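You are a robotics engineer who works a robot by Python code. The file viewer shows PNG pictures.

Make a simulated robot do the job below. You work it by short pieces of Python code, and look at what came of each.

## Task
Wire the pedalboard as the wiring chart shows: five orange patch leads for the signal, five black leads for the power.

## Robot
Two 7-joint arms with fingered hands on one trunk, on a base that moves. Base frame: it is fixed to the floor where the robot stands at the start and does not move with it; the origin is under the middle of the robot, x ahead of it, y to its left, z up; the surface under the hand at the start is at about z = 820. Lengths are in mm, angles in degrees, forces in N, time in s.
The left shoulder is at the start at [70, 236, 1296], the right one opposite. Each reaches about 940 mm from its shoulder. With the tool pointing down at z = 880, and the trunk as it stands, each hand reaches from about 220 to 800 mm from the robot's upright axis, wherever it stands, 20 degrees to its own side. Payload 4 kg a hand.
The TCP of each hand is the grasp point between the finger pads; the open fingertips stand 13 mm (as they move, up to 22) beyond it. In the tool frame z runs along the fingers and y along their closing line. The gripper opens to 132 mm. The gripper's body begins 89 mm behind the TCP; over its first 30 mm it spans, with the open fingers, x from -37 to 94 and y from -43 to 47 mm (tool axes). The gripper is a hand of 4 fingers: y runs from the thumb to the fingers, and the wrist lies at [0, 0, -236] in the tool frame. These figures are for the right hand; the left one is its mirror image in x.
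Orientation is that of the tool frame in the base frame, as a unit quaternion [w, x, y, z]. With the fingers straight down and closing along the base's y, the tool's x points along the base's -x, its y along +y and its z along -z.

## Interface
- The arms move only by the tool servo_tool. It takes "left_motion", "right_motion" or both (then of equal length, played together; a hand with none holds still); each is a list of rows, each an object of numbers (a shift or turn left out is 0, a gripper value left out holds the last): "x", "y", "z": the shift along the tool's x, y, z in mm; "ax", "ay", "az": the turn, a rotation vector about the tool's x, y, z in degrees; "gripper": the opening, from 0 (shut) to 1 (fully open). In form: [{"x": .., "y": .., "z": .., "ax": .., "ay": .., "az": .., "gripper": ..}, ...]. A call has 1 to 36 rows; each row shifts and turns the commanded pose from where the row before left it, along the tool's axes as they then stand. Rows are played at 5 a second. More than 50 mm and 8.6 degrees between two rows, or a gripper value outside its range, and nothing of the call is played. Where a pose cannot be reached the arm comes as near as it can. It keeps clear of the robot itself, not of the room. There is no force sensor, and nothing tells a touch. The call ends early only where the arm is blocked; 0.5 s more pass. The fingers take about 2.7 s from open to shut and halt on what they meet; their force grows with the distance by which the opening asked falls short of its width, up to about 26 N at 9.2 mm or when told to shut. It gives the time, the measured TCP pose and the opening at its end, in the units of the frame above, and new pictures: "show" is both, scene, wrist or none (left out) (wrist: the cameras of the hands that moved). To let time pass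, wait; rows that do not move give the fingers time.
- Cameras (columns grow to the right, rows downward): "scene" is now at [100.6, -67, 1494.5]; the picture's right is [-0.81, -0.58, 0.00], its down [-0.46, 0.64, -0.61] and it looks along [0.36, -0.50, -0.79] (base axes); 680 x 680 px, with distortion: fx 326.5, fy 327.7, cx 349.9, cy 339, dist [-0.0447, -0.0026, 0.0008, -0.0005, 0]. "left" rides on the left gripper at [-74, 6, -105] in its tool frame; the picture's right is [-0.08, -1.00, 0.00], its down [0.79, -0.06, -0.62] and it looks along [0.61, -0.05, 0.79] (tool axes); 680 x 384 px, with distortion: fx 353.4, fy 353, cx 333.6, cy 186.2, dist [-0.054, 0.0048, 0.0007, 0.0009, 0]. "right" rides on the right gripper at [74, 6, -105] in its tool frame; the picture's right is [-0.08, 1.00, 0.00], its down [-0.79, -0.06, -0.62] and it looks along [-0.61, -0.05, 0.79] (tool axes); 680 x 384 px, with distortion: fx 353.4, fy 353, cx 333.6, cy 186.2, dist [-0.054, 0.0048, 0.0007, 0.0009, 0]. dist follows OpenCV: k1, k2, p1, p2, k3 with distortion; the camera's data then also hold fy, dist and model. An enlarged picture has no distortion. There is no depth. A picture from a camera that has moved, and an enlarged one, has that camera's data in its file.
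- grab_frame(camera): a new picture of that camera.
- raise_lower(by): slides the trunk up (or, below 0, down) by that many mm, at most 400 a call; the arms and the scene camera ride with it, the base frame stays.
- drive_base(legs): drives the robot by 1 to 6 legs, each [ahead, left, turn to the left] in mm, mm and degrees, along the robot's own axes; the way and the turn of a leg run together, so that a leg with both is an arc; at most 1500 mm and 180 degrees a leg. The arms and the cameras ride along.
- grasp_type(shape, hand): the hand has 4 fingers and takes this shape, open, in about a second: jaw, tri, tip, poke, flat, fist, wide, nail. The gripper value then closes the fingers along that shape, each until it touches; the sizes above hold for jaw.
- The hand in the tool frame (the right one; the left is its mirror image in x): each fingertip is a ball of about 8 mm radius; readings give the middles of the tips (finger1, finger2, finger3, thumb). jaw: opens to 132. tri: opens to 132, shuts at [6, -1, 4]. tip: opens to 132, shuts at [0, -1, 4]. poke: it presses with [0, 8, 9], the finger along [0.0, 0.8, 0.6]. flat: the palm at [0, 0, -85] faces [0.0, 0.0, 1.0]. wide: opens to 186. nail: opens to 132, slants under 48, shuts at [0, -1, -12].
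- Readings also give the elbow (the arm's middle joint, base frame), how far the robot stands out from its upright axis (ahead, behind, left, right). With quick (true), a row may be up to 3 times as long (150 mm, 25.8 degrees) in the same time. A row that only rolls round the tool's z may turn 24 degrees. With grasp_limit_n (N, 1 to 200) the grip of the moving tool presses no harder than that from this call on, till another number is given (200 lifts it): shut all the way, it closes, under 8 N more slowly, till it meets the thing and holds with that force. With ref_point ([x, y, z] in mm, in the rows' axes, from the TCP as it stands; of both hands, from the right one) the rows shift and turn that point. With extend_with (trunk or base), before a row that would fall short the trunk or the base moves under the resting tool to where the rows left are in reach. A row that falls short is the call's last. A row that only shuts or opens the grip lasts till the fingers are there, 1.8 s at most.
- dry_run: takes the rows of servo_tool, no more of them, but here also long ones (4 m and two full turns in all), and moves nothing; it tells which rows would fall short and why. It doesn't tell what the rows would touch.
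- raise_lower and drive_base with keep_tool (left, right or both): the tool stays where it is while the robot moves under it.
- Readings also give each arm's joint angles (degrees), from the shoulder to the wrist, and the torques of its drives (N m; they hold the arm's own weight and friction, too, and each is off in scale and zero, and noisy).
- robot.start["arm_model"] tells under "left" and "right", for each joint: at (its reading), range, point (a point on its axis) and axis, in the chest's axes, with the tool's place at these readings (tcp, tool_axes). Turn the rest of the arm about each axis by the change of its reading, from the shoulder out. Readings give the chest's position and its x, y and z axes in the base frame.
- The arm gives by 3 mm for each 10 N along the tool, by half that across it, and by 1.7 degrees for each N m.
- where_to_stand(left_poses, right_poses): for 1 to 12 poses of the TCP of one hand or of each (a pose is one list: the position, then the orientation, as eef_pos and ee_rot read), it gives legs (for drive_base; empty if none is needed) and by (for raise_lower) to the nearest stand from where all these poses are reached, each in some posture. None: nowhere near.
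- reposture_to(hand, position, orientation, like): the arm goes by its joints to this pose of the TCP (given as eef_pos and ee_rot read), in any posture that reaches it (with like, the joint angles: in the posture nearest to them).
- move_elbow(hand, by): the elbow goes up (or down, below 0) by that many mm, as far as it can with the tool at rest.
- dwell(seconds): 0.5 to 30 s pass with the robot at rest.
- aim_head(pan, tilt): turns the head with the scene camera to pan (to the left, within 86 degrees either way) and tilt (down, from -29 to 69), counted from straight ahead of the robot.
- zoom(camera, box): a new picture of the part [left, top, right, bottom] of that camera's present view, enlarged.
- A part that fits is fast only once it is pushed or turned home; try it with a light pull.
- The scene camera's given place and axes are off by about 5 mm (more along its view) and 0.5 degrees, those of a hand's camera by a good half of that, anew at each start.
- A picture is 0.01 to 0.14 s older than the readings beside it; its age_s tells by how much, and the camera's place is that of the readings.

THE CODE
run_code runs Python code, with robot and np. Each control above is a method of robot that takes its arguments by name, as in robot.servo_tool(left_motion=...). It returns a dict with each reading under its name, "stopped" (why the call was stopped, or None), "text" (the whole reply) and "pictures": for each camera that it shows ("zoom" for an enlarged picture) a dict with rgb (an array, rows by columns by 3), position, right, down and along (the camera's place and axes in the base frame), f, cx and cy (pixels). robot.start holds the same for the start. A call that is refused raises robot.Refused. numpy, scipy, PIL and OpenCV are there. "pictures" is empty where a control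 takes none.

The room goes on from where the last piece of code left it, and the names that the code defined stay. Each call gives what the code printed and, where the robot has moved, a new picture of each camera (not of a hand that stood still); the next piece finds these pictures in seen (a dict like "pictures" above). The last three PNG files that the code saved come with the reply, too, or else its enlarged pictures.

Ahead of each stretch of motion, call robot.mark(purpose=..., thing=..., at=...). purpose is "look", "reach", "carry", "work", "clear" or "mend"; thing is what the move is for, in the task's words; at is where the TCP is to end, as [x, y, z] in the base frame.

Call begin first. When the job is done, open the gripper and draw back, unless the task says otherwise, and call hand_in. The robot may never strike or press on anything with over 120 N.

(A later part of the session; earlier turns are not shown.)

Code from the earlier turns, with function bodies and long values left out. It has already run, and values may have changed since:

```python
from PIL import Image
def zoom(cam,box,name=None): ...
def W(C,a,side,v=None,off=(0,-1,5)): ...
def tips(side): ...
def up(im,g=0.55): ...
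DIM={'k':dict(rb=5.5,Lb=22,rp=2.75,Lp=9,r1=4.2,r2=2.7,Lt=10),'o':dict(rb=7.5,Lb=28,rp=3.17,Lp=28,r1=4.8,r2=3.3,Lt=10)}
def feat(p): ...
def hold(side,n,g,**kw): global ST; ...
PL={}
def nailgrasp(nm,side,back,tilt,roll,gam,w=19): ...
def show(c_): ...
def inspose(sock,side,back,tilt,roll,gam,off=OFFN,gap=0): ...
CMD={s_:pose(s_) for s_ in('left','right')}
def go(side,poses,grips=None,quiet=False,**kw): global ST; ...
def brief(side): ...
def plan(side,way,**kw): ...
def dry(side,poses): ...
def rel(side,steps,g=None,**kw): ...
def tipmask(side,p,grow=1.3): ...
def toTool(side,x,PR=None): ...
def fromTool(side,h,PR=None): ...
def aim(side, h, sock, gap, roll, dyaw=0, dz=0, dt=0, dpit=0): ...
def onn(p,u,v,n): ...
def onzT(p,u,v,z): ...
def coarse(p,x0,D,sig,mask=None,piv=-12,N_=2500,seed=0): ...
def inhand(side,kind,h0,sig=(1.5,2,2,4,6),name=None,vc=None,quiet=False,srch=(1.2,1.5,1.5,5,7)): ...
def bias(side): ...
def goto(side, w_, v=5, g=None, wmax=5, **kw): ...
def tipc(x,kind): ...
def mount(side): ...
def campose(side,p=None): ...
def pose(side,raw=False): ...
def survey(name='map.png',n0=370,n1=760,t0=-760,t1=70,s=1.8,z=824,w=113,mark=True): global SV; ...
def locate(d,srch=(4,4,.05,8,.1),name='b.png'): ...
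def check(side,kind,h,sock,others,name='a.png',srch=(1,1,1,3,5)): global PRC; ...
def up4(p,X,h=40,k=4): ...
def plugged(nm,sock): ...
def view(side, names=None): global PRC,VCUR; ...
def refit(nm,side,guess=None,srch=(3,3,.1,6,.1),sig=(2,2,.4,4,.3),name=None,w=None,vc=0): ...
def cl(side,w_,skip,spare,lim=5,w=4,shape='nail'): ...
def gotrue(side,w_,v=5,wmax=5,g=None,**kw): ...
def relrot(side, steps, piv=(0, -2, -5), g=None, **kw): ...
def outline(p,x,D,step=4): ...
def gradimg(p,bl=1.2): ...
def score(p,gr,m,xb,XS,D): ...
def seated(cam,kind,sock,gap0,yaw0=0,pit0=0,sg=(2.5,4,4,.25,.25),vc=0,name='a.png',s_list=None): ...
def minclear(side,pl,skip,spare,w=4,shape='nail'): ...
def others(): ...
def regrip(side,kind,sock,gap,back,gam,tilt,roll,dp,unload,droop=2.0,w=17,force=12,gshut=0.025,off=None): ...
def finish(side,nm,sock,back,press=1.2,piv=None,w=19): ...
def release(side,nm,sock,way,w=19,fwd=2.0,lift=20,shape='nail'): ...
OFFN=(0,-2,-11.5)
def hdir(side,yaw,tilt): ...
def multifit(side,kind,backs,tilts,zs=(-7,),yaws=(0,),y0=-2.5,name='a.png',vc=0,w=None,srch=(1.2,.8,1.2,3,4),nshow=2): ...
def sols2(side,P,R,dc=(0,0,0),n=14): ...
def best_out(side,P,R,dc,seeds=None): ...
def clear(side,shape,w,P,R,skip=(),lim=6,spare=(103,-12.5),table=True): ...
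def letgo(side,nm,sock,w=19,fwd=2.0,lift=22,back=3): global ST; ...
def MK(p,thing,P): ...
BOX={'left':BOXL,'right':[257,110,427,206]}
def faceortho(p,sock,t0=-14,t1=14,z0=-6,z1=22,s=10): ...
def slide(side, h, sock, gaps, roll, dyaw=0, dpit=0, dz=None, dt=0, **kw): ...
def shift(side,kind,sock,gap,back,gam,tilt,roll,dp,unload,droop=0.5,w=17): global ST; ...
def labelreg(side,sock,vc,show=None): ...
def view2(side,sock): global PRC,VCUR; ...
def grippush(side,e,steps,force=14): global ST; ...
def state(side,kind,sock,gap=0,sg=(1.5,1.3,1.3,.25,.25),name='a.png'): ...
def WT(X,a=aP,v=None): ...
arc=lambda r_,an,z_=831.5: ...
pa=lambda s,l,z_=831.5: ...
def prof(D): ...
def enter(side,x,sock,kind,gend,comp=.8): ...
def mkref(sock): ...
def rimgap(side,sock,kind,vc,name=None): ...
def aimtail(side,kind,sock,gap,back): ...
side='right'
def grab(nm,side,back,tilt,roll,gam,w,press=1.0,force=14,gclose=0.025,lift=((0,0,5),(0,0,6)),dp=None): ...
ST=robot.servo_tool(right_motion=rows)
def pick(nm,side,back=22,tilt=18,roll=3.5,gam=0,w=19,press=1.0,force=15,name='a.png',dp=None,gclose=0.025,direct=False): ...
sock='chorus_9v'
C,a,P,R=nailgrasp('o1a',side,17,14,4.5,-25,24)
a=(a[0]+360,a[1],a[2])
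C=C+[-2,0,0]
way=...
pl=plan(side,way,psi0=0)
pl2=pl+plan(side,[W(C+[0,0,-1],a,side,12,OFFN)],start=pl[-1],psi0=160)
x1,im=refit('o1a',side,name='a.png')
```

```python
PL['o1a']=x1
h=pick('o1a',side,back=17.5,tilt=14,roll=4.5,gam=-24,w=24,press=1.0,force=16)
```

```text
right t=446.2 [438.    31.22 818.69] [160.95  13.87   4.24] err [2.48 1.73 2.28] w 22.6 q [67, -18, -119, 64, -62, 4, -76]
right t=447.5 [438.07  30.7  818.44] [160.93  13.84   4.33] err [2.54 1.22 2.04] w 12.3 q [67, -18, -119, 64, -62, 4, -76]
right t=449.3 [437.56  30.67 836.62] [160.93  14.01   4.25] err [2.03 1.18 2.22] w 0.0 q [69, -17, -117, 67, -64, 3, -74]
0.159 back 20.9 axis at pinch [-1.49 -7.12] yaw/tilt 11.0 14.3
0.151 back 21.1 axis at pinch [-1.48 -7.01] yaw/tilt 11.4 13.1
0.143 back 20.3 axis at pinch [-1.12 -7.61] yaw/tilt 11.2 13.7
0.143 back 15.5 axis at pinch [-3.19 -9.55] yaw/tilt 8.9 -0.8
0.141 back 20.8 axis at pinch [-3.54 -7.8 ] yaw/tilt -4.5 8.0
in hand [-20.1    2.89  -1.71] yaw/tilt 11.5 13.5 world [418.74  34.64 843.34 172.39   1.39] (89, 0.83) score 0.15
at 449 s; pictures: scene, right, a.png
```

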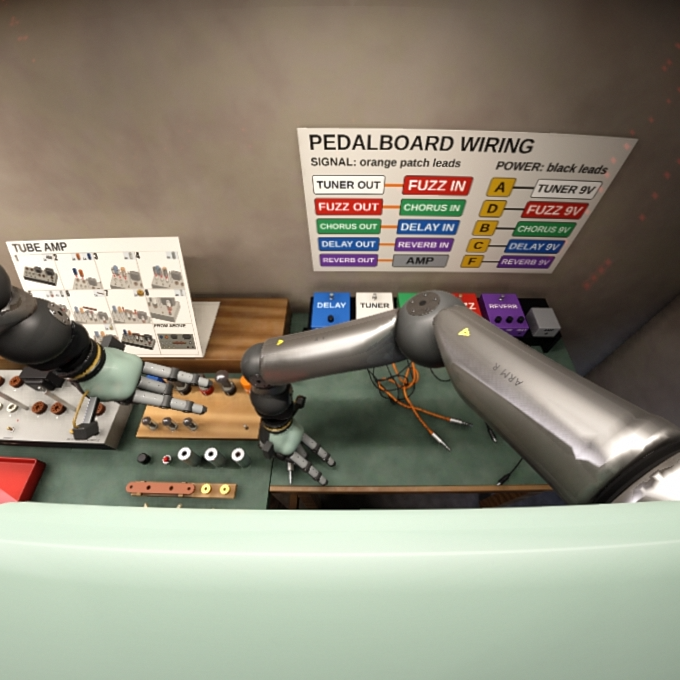

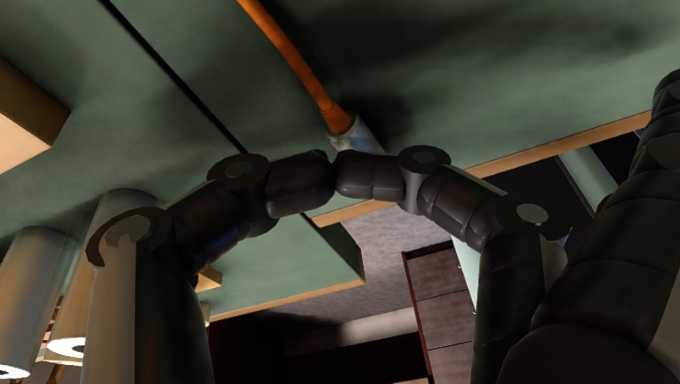

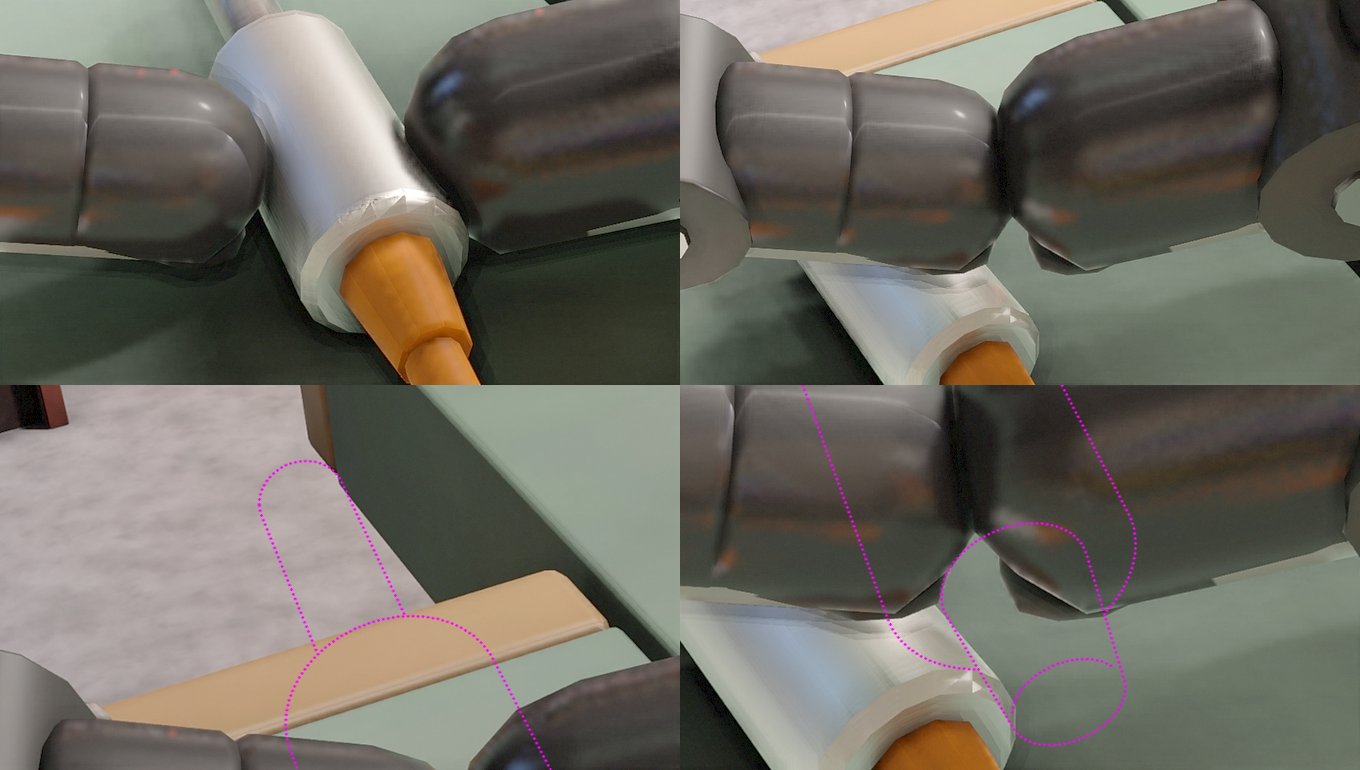

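```python
MK('mend','free plug of the orange lead from DELAY IN',CMD[side][0]-[0,0,20])
hold(side,1,24/132)
x1,im=refit('o1a',side,guess=(425,24,-172),srch=(4,4,1,8,.1),sig=(2,2,1.5,4,.1),name='a.png')
locate({'o1a':(426,24,-172)})
```

```text
right t=450.8 [437.55  30.67 836.62] [160.93  14.01   4.25] err [2.03 1.18 2.22] w 23.6 q [69, -17, -117, 67, -64, 3, -74]
o1a [ 414.82   22.07  826.51 -173.01    0.03] moved [-10.18  -1.93  -0.49  -1.01   0.03] (166, 0.49) 0.55
o1a [ 417.81   20.72  827.04 -174.28    0.05] (98, 0.99) 0.63
at 451 s; pictures: scene, right, a.png, b.png
```

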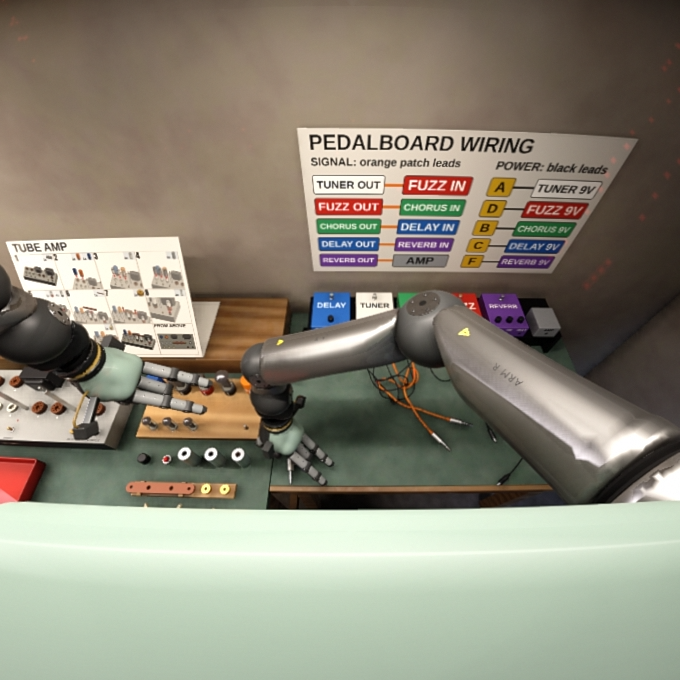

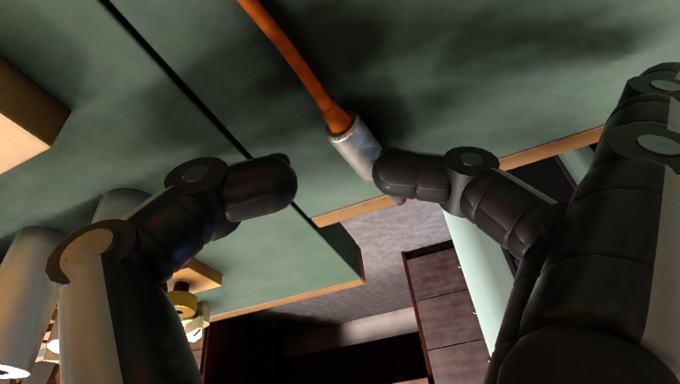

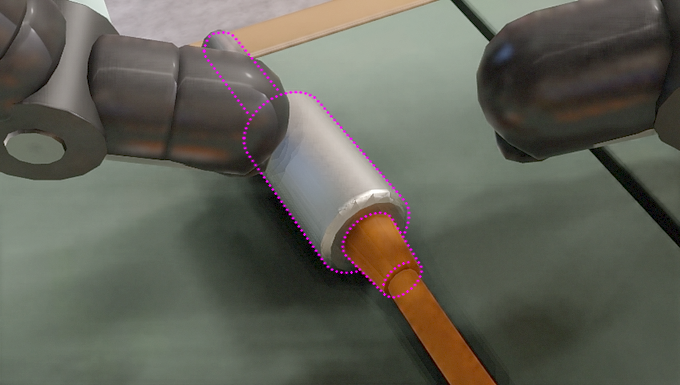

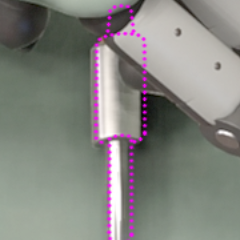

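```python
PL['o1a']=x1;PL['o1a'][2]=827
C,a,P,R=nailgrasp('o1a',side,16,14,3.5,-16,23);dp=pose(side)[0]-CMD[side][0];print(C,a,show(clear(side,'nail',23,P,R,lim=10)))
pl=plan(side,[W(C+[0,0,9]-dp,a,side,8,OFFN),W(C+[0,0,-3.0]-dp,a,side,5,OFFN)],psi0=a[0]);d=dry(side,pl);print(d)
if 'every row' in str(d):
    go(side,pl);za=up(zoom(side,BOX[side])['rgb']);print(ST['right_joint torques'])
    hold(side,2,0.025,grasp_limit_n=5);zb=up(zoom(side,BOX[side])['rgb']);print(ST['right_joint torques'])
    Image.fromarray(np.hstack([za,zb])).save('a.png')
```

```text
[430.7   24.02 830.25] (np.float64(-189.0125199171125), 14, 3.5) {'ftip/mat': 3.3, 'ttip/o1a': 3.5, 'rear/mat': 4.3, 'ftip/o1a': 5.6, 'fdist/mat': 7.4, 'fmid/mat': 9.8}
every row is in reach
right t=452.5 [427.47  23.08 817.71] [170.75  13.93   3.04] err [1.96 2.45 3.69] w 24.1 q [66, -17, -118, 66, -64, 2, -85]
[15.86, -3.6, 4.94, 1.63, -0.16, -0.28, 0.0]
right t=453.4 [426.82  25.   819.51] [170.76  13.87   2.81] err [1.31 4.37 5.49] w 12.5 q [66, -17, -118, 66, -64, 2, -85]
[15.82, -3.41, 3.81, 1.15, -0.96, -0.1, 0.03]
at 453 s; pictures: scene, right, a.png
```

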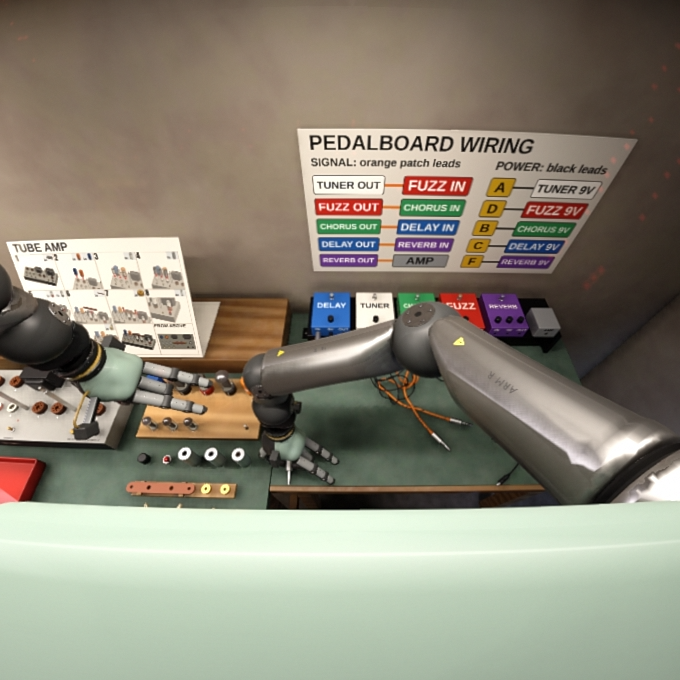

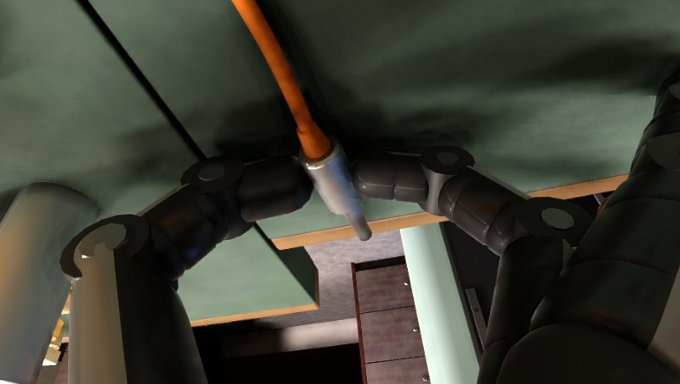

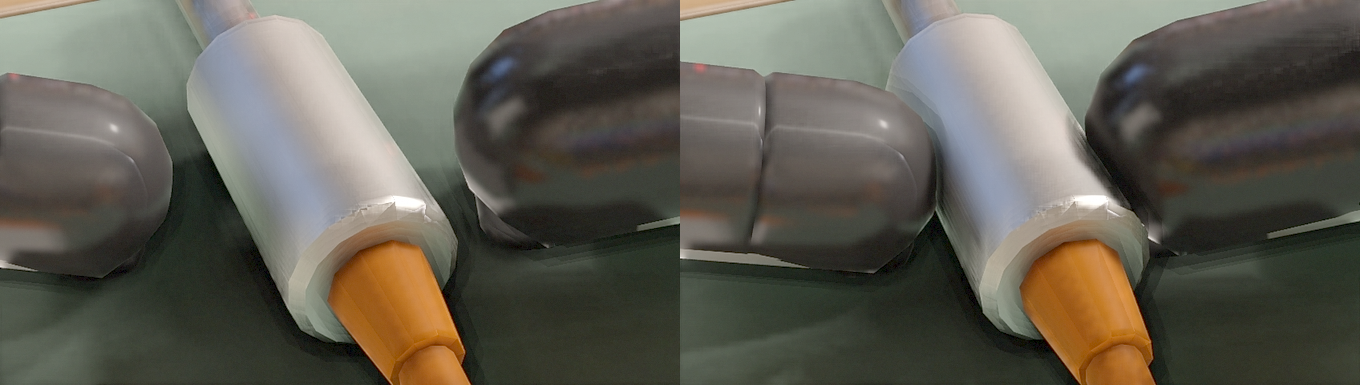

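```python
rel(side,[(0,0,1.5),(0,0,1.2)],g=[0.0,0.0],grasp_limit_n=8,quiet=True);hold(side,1,0.0,grasp_limit_n=8);za=up(zoom(side,BOX[side])['rgb'])
rel(side,[(0,0,3),(0,0,5),(0,0,6)]);zb=up(zoom(side,BOX[side])['rgb'])
Image.fromarray(np.hstack([za,zb])).save('a.png')
```

```text
right t=454.7 [427.09  20.6  820.03] [170.76  13.72   3.88] err [ 1.59 -0.04  3.31] w 8.4 q [66, -18, -118, 65, -64, 2, -84]
right t=455.8 [426.58  21.43 831.57] [170.67  14.03   3.18] err [1.08 0.8  0.85] w 8.7 q [68, -16, -117, 69, -65, 1, -83]
at 456 s; pictures: scene, right, a.png
```

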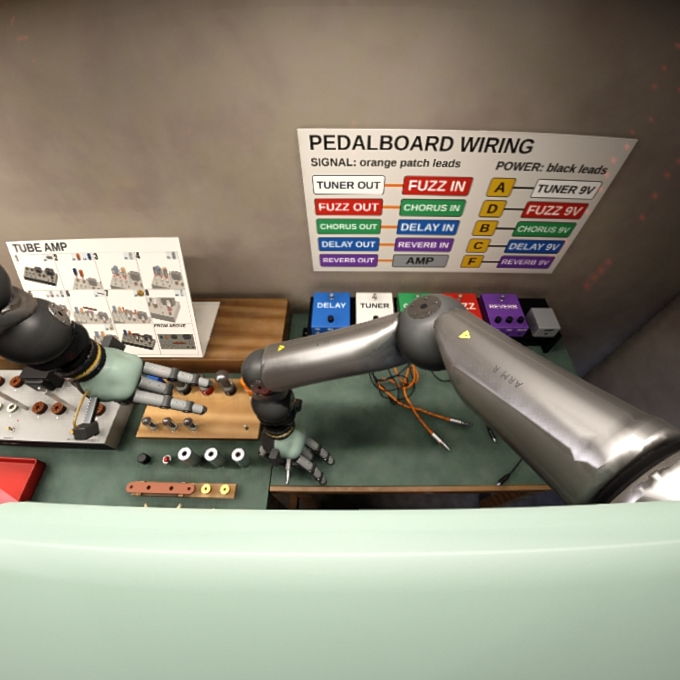

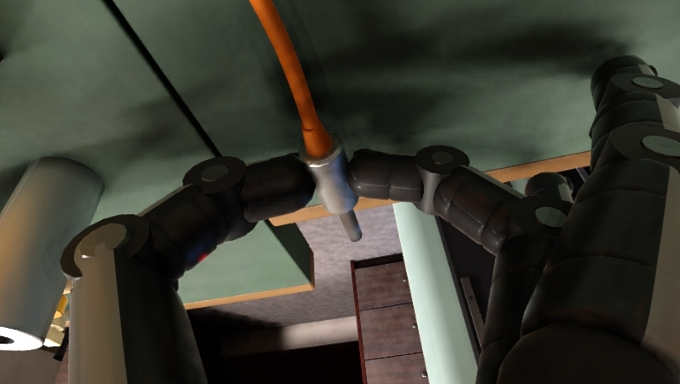

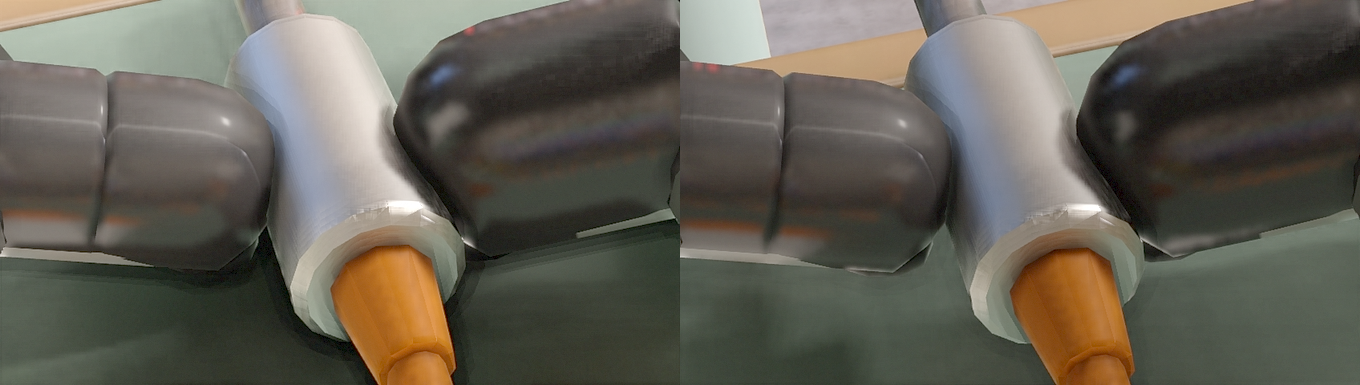

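```python
def pick(nm,side,back=22,tilt=18,roll=3.5,gam=0,w=19,press=2.0,force=15,name='a.png',dp=None,direct=False):
    x=PL[nm];D=DIM[nm[0]]
    C,a,P,R=nailgrasp(nm,side,back,tilt,roll,gam,w);C[2]+=x[2]-820-D['rb']
    dp=pose(side)[0]-CMD[side][0] if dp is None else dp
    way=[W(C+[0,0,10]-dp,a,side,10,OFFN),W(C+[0,0,-press]-dp,a,side,5,OFFN)]
    pl=plan(side,way[1:] if direct else way,psi0=a[0]);go(side,pl,[w/132]*len(pl))
    hold(side,1,0.0,grasp_limit_n=8);za=up(zoom(side,BOX[side])['rgb'])
    rel(side,[(0,0,1.5),(0,0,1.5),(0,0,3),(0,0,5),(0,0,6)],g=0.0,grasp_limit_n=8,quiet=True)
    if ST[side+'_gripper_width']<1.0:
        Image.fromarray(np.hstack([za,up(zoom(side,BOX[side])['rgb'])])).save(name);raise RuntimeError('empty')
    hold(side,1,0.0,grasp_limit_n=force);zb=up(zoom(side,BOX[side])['rgb'])
    yw=-gam*.3
    h=multifit(side,nm[0],(back-1,back+2),(tilt-6,tilt),(-7.5,) if nm[0]=='o' else (-3,-6),(0,yw) if abs(gam)>8 else (0,),name=None,srch=(1.5,1,1.2,3,4))
    h,x,im=inhand(side,nm[0],h,sig=(1.5,1,1.5,3,4),srch=(.5,.3,.5,1,2))
    Image.fromarray(np.vstack([np.hstack([za,zb]),im])).save(name);return h
h=multifit(side,'o',(16,19),(10,15),(-7.5,),(3,9),name=None)
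sock='chorus_out';h_=(h[0],hdir(side,np.degrees(np.arcsin(h[1][1]))-2,np.degrees(np.arctan2(h[1][2],-h[1][0]))-2))
w_=aim(side,h_,sock,41,30);print(w_,cl(side,aim(side,h_,sock,8,30),('o1a',),(92,-5),lim=10,w=8))
way=[([445,5,875],162,14,4,16),([510,-125,955],85,13,10,35),([595,-290,950],12,11,22,32),(w_[0]+[-22,2,5],w_[1]+2,w_[2],29,20),(w_[0]-[.4,.6,.9],*w_[1:],8)]
pl=plan(side,way,psi0=171);print(len(pl),minclear(side,pl,('o1a',),(92,-5),w=8));d=dry(side,pl[:36]);print(d)
if 'every row' in str(d):
    MK('carry','orange lead from DELAY IN to CHORUS OUT',aim(side,h_,sock,10,30)[0]);go(side,pl,[0.0]*len(pl),grasp_limit_n=15)
    h=multifit(side,'o',(16,19),(10,15),(-7.5,),(2,8),name=None)
    h,x=check(side,'o',h,sock,others())
```

```text
0.587 back 16.7 axis at pinch [-2.15 -6.54] yaw/tilt 9.8 12.9
0.584 back 16.8 axis at pinch [-2.17 -6.43] yaw/tilt 10.0 12.7
0.571 back 16.4 axis at pinch [-2.01 -6.82] yaw/tilt 9.9 12.9
0.568 back 17.2 axis at pinch [-2.21 -5.89] yaw/tilt 9.9 12.4
0.567 back 16.1 axis at pinch [-1.98 -7.08] yaw/tilt 9.7 13.0
(array([ 680.48, -326.43,  916.54]), np.float64(-9.280750591834481), np.float64(6.4190508020415225), 30) {'front/knobs': 4.9}
30 [15.2, 29.6, 30, 30, 30, 30, 30, 30, 30, 30, 30, 30, 30, 30, 30, 30, 30, 30, 30, 30, 30, 30, 30, 30, 30, 30, 30, 30, 27.6, 24.5]
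every row is in reach
right t=462.3 [ 681.49 -328.97  916.14] [-9.31  6.77 30.25] err [ 1.41 -1.94  0.5 ] w 8.1 q [58, 53, -81, 88, -47, 1, 38]
0.650 back 16.8 axis at pinch [-1.9  -6.55] yaw/tilt 8.1 10.5
0.643 back 16.3 axis at pinch [-1.64 -7.03] yaw/tilt 7.9 10.9
0.640 back 17.4 axis at pinch [-2.   -5.94] yaw/tilt 8.2 10.6
0.637 back 16.5 axis at pinch [-1.75 -6.87] yaw/tilt 8.0 10.7
0.633 back 16.5 axis at pinch [-1.79 -6.87] yaw/tilt 8.0 10.8
h [-16.11   0.58  -3.86] yaw/tilt 8.1 10.6 | tip [-11.06  -1.92   1.41] front [-40.45  -1.94   0.97] yaw,pitch 0.0 0.9 obs 2 true-cmd [ 1.12 -0.74  0.95]
at 462 s; pictures: scene, right, a.png
```

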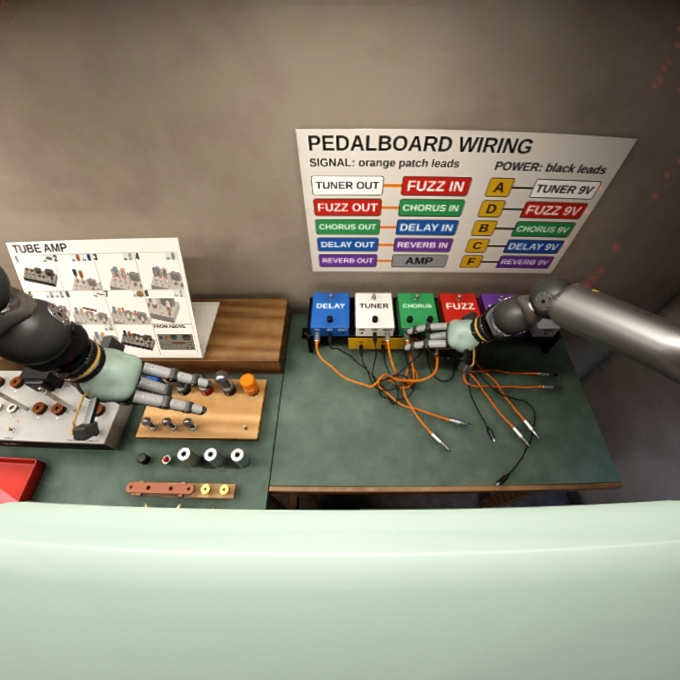

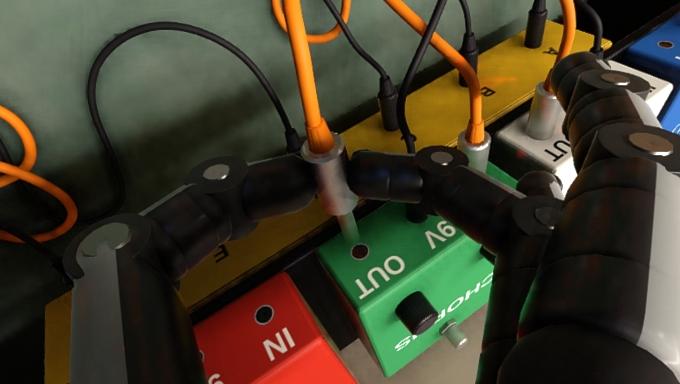

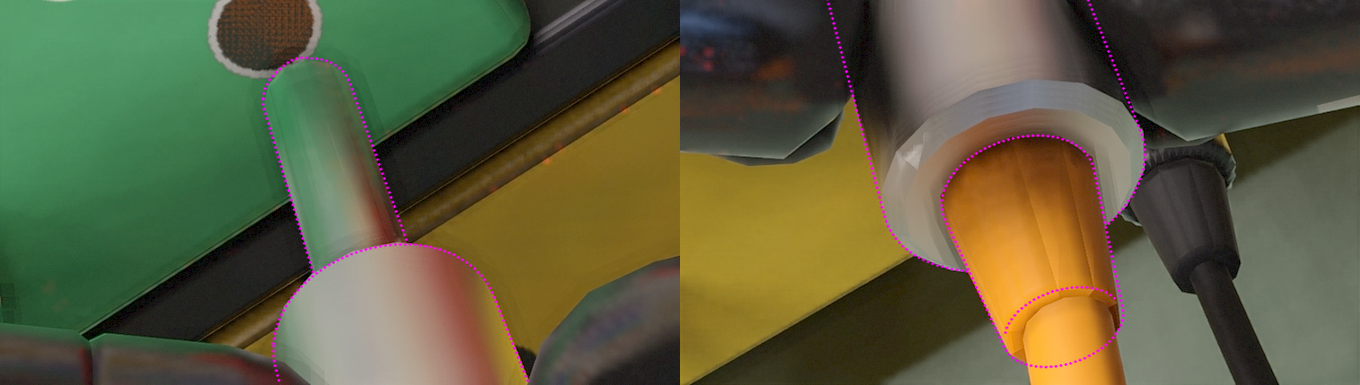

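```python
print(tips(side));print(cl(side,aim(side,h,sock,9,32),('o1a',),(92,-5),lim=10,w=8))
MK('work','orange plug into CHORUS OUT',aim(side,h,sock,10,32)[0])
gotrue(side,aim(side,h,sock,32,32))
h,x=check(side,'o',h,sock,others(),srch=(.5,.3,.5,1,2));tq0=np.array(ST[side+'_joint torques']);view2(side,sock)
```

```text
[[ 670.99 -254.94  950.61]
 [ 681.73 -324.43  931.42]
 [ 715.41 -265.91  955.45]
 [ 677.13 -348.33  919.93]]
{'front/knobs': 5.6}
right t=463.0 [ 688.62 -325.15  915.54] [-10.02   5.07  31.84] err [ 0.15 -0.2   0.47] w 8.1 q [58, 52, -81, 85, -48, 5, 37]
h [-16.16   0.59  -3.79] yaw/tilt 8.1 10.6 | tip [-2.64 -0.03 -0.33] front [-32.04  -0.03  -0.16] yaw,pitch -0.0 -0.3 obs 3 true-cmd [ 0.97 -0.79  0.92]
obs 2 label 0.96 (0.0, -0.2) true-cmd [ 0.94 -0.76  0.98]
at 463 s; pictures: scene, right, a.png
```

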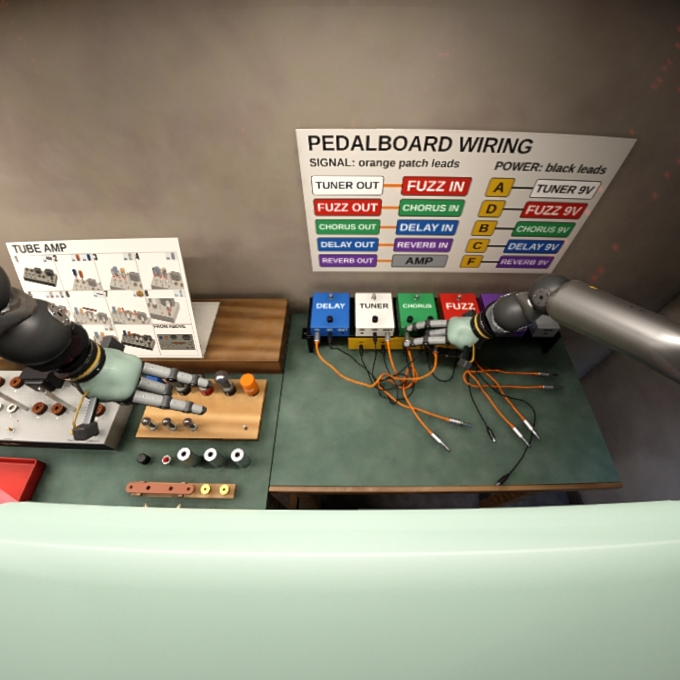

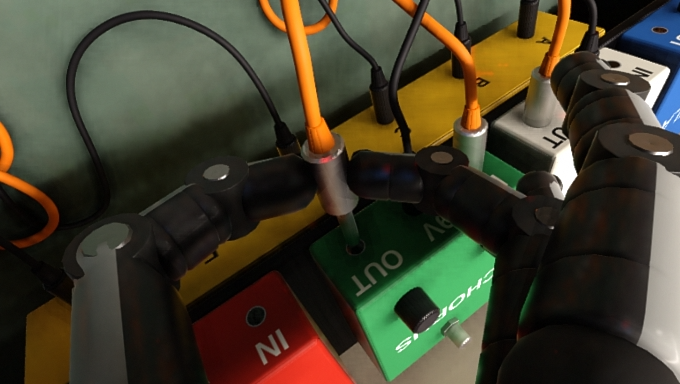

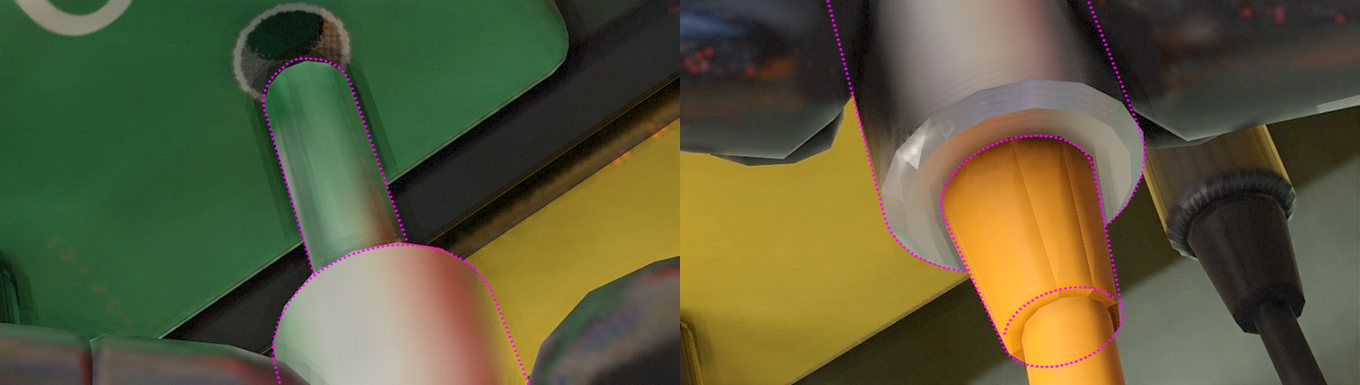

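```python
dpf=PRC[0]-CMD[side][0]
enter(side,x,sock,'o',9)
x,y,im=state(side,'o',sock,11.5,sg=(2.5,1.5,1.5,.25,.25))
```

```text
right t=464.7 [ 709.96 -325.8   917.23] [-9.96  4.99 31.84] err [-1.53 -0.81  0.99] w 7.5 q [59, 48, -81, 79, -49, 6, 36]
push [ 3.32 -0.02  0.53 -1.6   0.72 -0.57  0.05]
obs 1 label 0.96 (-0.3, -0.1) true-cmd [-1.13 -1.07  0.61]
pinch [-28.56  -2.75   4.34]
chorus_out gap 12.47 yaw -0.9 pitch 0.8 off [0.13 0.14] score 0.30
at 465 s; pictures: scene, right, a.png
```

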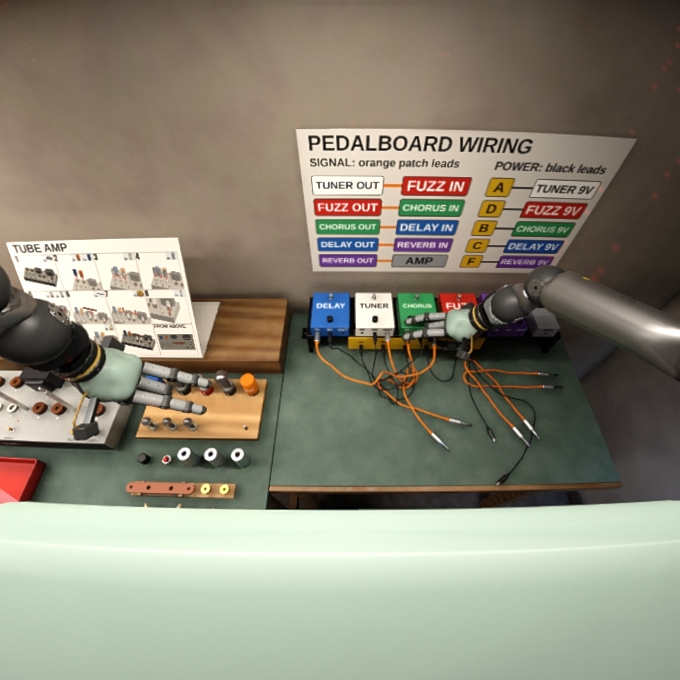

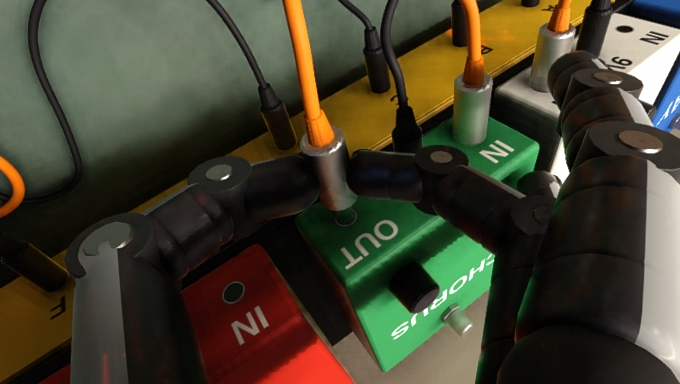

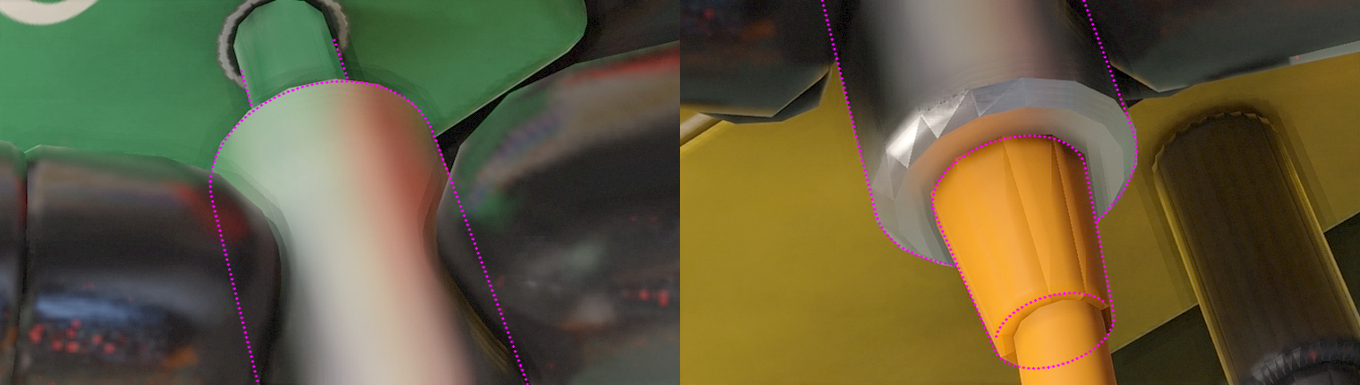

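```python
x,y,e=shift(side,'o',sock,12.5,34.5,0,11,32,np.array([0.5,-0.6,0.9]),(-2.0,0,0),w=19)
x,y,e=aimtail(side,'o',sock,y[0],34.5)
```

```text
right t=467.3 [ 690.15 -322.89  912.24] [-0.39 11.3  32.05] err [-1.15 -0.65  0.95] w 19.1 q [57, 52, -82, 85, -45, 5, 29]
obs 3 true-cmd [-0.82 -1.27  0.4 ]
chorus_out gap 12.90 yaw -1.3 pitch 2.0 off [ 0.15 -0.1 ] score 0.48
pinch [-48.39  -0.4   -1.03] tail - pinch [ 1.04  1.91 -0.74]
obs 3 label 0.97 (0.0, -0.2) true-cmd [-0.79 -1.25  0.5 ]
chorus_out gap 12.90 yaw -1.3 pitch 1.9 off [ 0.15 -0.01] score 0.48
pinch [-48.35  -0.38  -0.95] tail - pinch [ 1.    1.88 -0.67] in tool [-0.65  1.25  1.74]
at 467 s; pictures: scene, right, a.png
```

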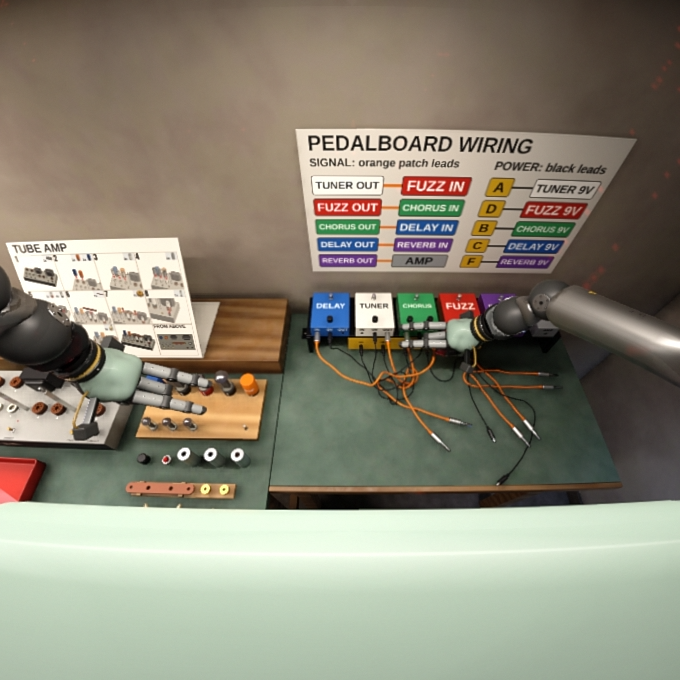

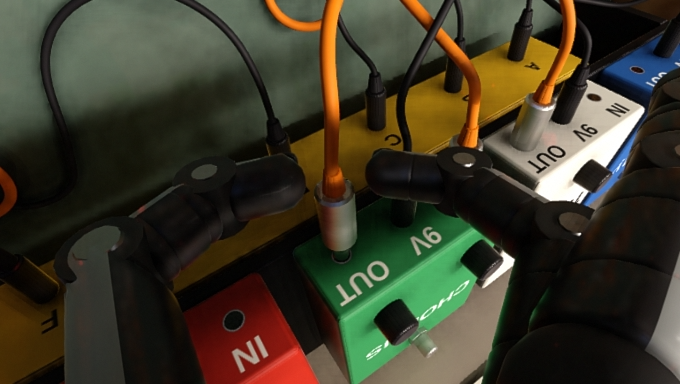

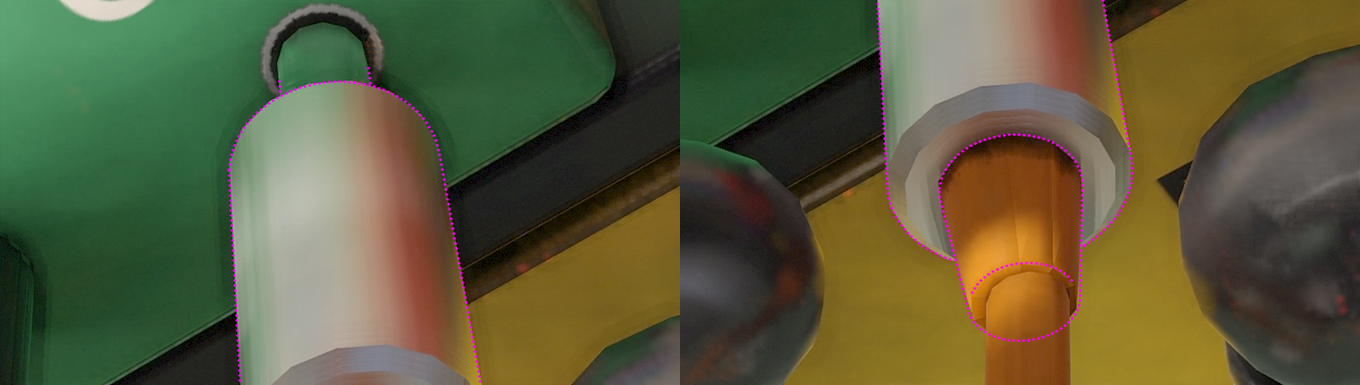

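```python
tq0=np.array(ST[side+'_joint torques'])
ROCK=[(0.6,0,1.8),(0.3,1.7,-1.4),(0.3,-1.7,-1.8),(0.3,-1.7,1.6),(0.4,1.7,1.4),(0.3,1.5,-1.5),(0,-1.5,-1.5),(0,0,1.6)]
grippush(side,e-1.3*PRC[1][:,2],[(3.5,-1.0,1.2),(4.8,-.3,.5),(4.8,0,.5),(3.6,0,.9),(3.2,0,1.1)]+ROCK,force=13)
x,y,im=state(side,'o',sock,-.5)
```

```text
right t=471.3 [ 704.93 -324.71  912.99] [-0.71 10.81 31.95] err [-9.2  -2.38 -3.1 ] w 2.8 q [58, 49, -82, 80, -46, 7, 28]
push [ 9.78  0.15  6.12 -2.74  4.07 -0.97 -0.06]
obs 1 label 0.91 (-1.1, -0.2) true-cmd [-9.38 -1.19 -2.5 ]
pinch [-34.04  -0.41   0.89]
chorus_out gap -1.16 yaw 1.1 pitch -2.6 off [0.25 0.02] score 0.22
at 471 s; pictures: scene, right, a.png
```

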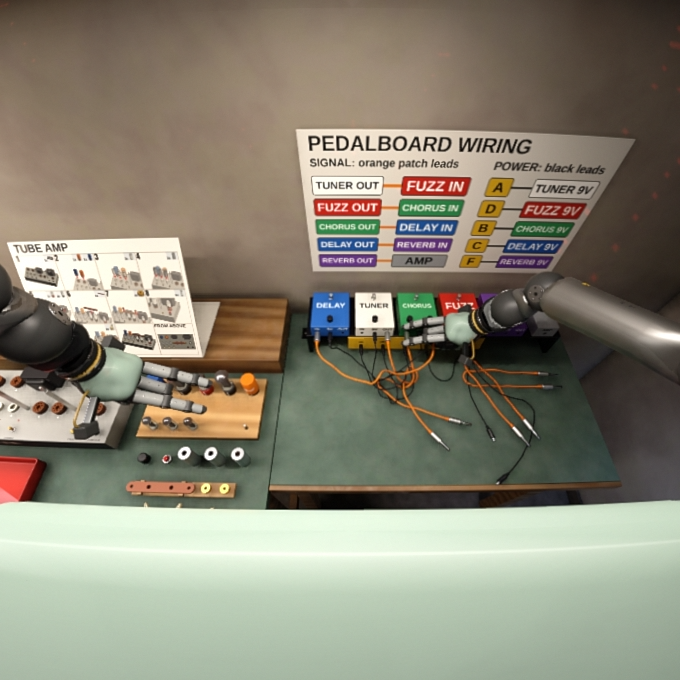

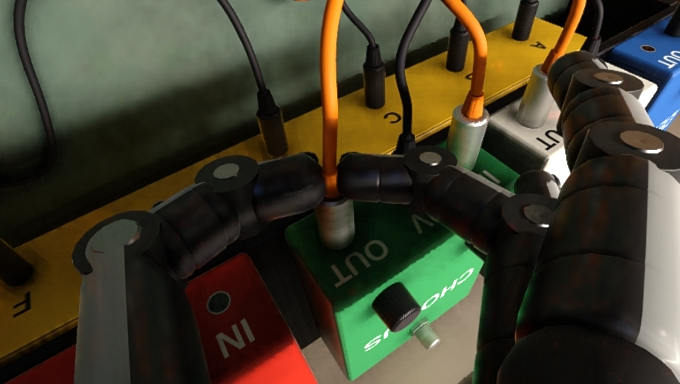

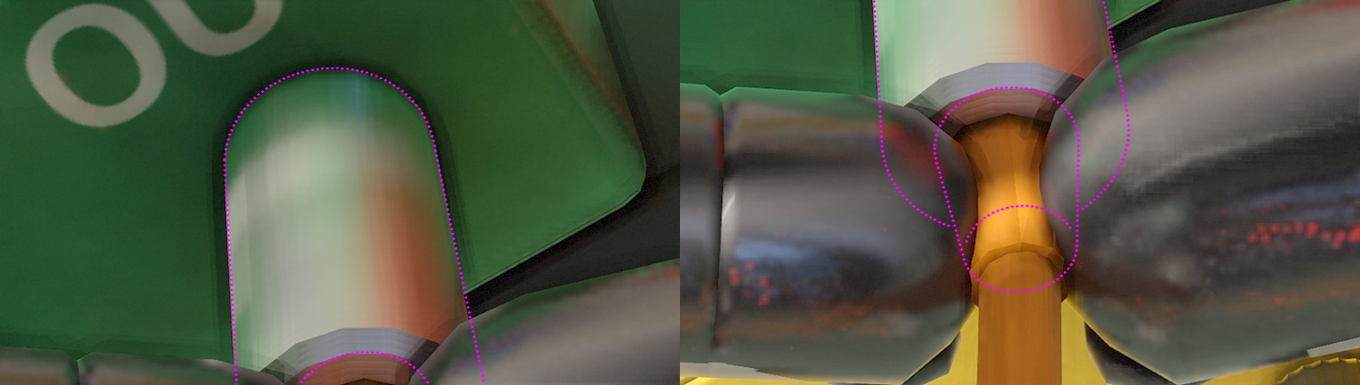

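```python
b0=rimgap(side,sock,'o',VCUR)
rel(side,[(0.4,1.6,0.8),(0,-2.8,-2.2),(0,1.4,1.0),(-5.5,0.3,-2.0),(-5.2,0.2,-1.7)]);print('pull',np.array(ST[side+'_joint torques'])-tq0)
x,y,im=state(side,'o',sock,-1,sg=(1,1,1,.25,.25))
b1=rimgap(side,sock,'o',VCUR);Image.fromarray(np.hstack([b0,b1])).resize((1120,600)).save('b.png')
```

```text
right t=472.8 [ 704.8  -321.9   913.12] [-0.57 11.25 32.12] err [ 0.96 -0.28  1.12] w 2.4 q [58, 50, -81, 82, -46, 6, 28]
pull [ 2.03 -0.57  0.47 -0.27  0.09  0.29 -0.06]
obs 1 label 0.90 (1.1, -0.2) true-cmd [ 1.62 -1.59  1.02]
pinch [-33.41  -0.11   0.27]
chorus_out gap -1.35 yaw -0.6 pitch -0.0 off [0.19 0.12] score 0.26
at 473 s; pictures: scene, a.png, b.png
```

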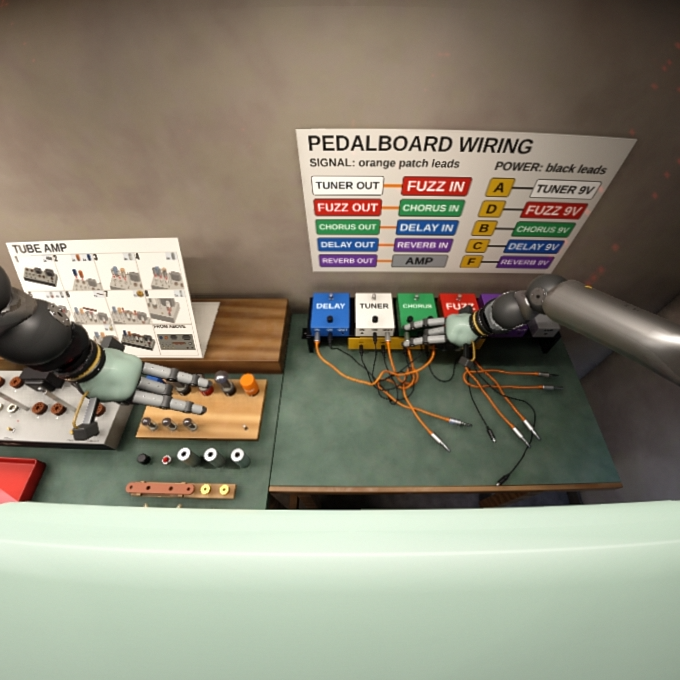

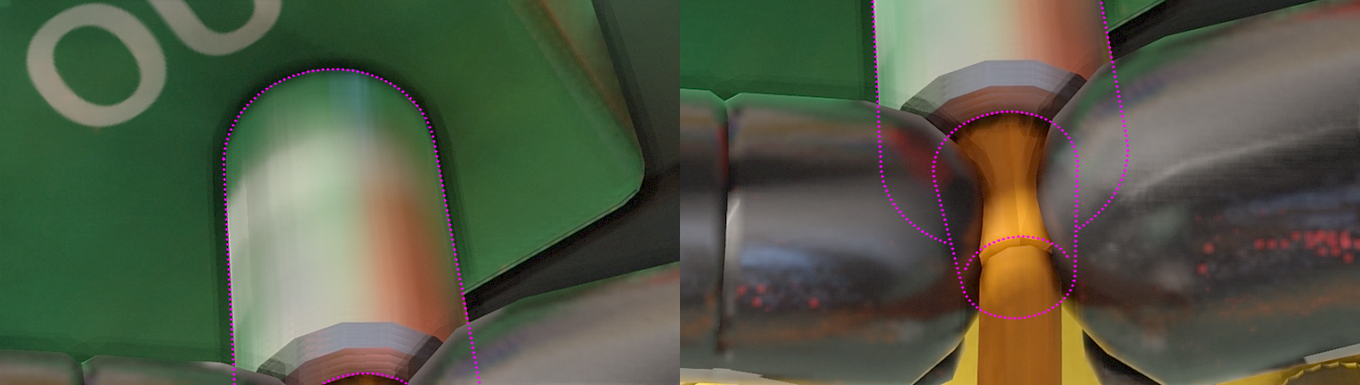

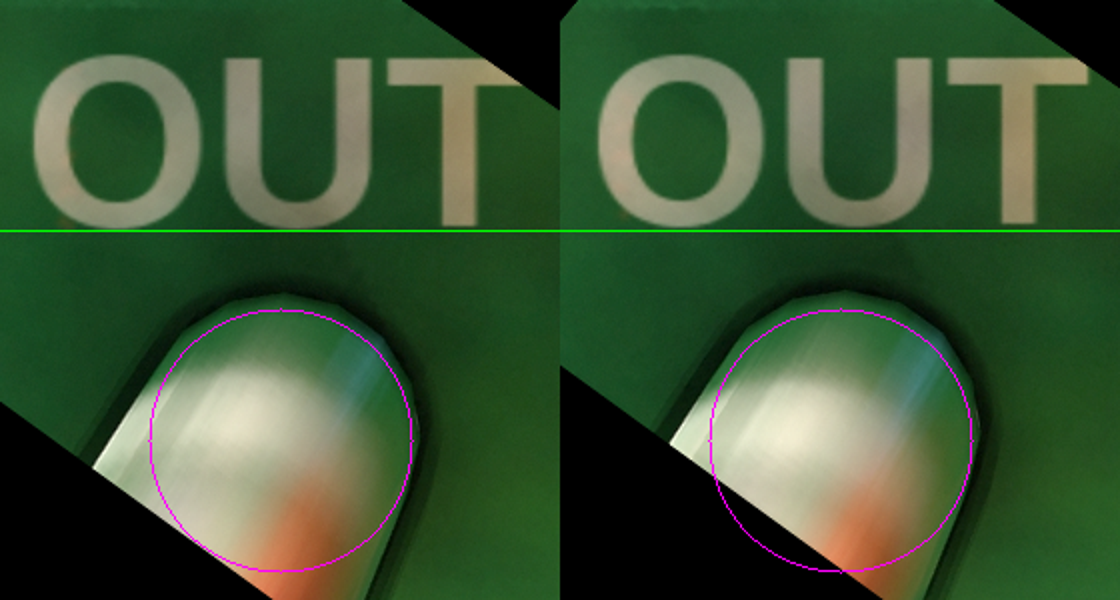

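```python
letgo(side,'o1a',sock,w=19,fwd=1.2)
survey('map.png',370,760,-700,30,1.9,mark=False)
locate({'o3a':None,'o2a':None})
for gam in (0,7,14):
    C,a,P,R=nailgrasp('o3a',side,17,14,4.5,gam,23)
    print(gam,show(clear(side,'nail',23,P,R,skip=('o3a',),lim=12)),show(clear(side,'nail',9,P,R,skip=('o3a',),lim=12,spare=(92,-5))),best_out(side,P,R,(0,0,0)))
```

```text
right t=474.7 [ 697.39 -335.45  931.41] [-0.63 11.15 32.16] err [-0.39 -2.4   1.1 ] w 19.6 q [59, 53, -80, 85, -47, 6, 29]
o3a [ 482.09 -335.32  826.96 -138.54    0.03] (106, 0.55) 0.73
o2a [ 529.92 -392.73  826.69 -105.89   -0.29] (101, 0.34) 0.80
0 {'ftip/mat': 4.0, 'rear/mat': 6.5, 'fmid/o2a': 7.6, 'fdist/mat': 8.3, 'fdist/o2a': 9.2, 'fmid/mat': 10.9} {'rear/mat': -1.7, 'ftip/mat': 3.5, 'front/o2a': 6.2, 'fdist/mat': 7.7, 'front/mat': 9.4, 'fmid/mat': 10.3} (np.float64(15.358891736862091), array([  78.84,   21.97, -131.64,   96.11,  -59.56,  -10.89, -145.72]))
7 {'ftip/mat': 4.0, 'rear/mat': 6.5, 'fmid/o2a': 7.7, 'fdist/mat': 8.3, 'fdist/o2a': 9.3, 'fmid/mat': 10.9} {'rear/mat': -1.7, 'ftip/mat': 3.5, 'fdist/mat': 7.7, 'front/o2a': 8.7, 'front/mat': 9.4, 'fmid/mat': 10.3} (np.float64(13.50949856144419), array([  79.69,   20.69, -133.49,   97.14,  -58.69,  -12.28, -150.49]))
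14 {'ftip/mat': 4.0, 'rear/mat': 6.5, 'fmid/o2a': 8.1, 'fdist/mat': 8.3, 'fdist/o2a': 9.7, 'fmid/mat': 10.9} {'rear/mat': -1.7, 'ftip/mat': 3.5, 'fdist/mat': 7.7, 'front/mat': 9.4, 'fmid/mat': 10.3} (np.float64(11.699697286292832), array([  80.52,   19.48, -135.3 ,   98.26,  -57.7 ,  -13.79, -155.31]))
at 475 s; pictures: scene, right, map.png, b.png
```

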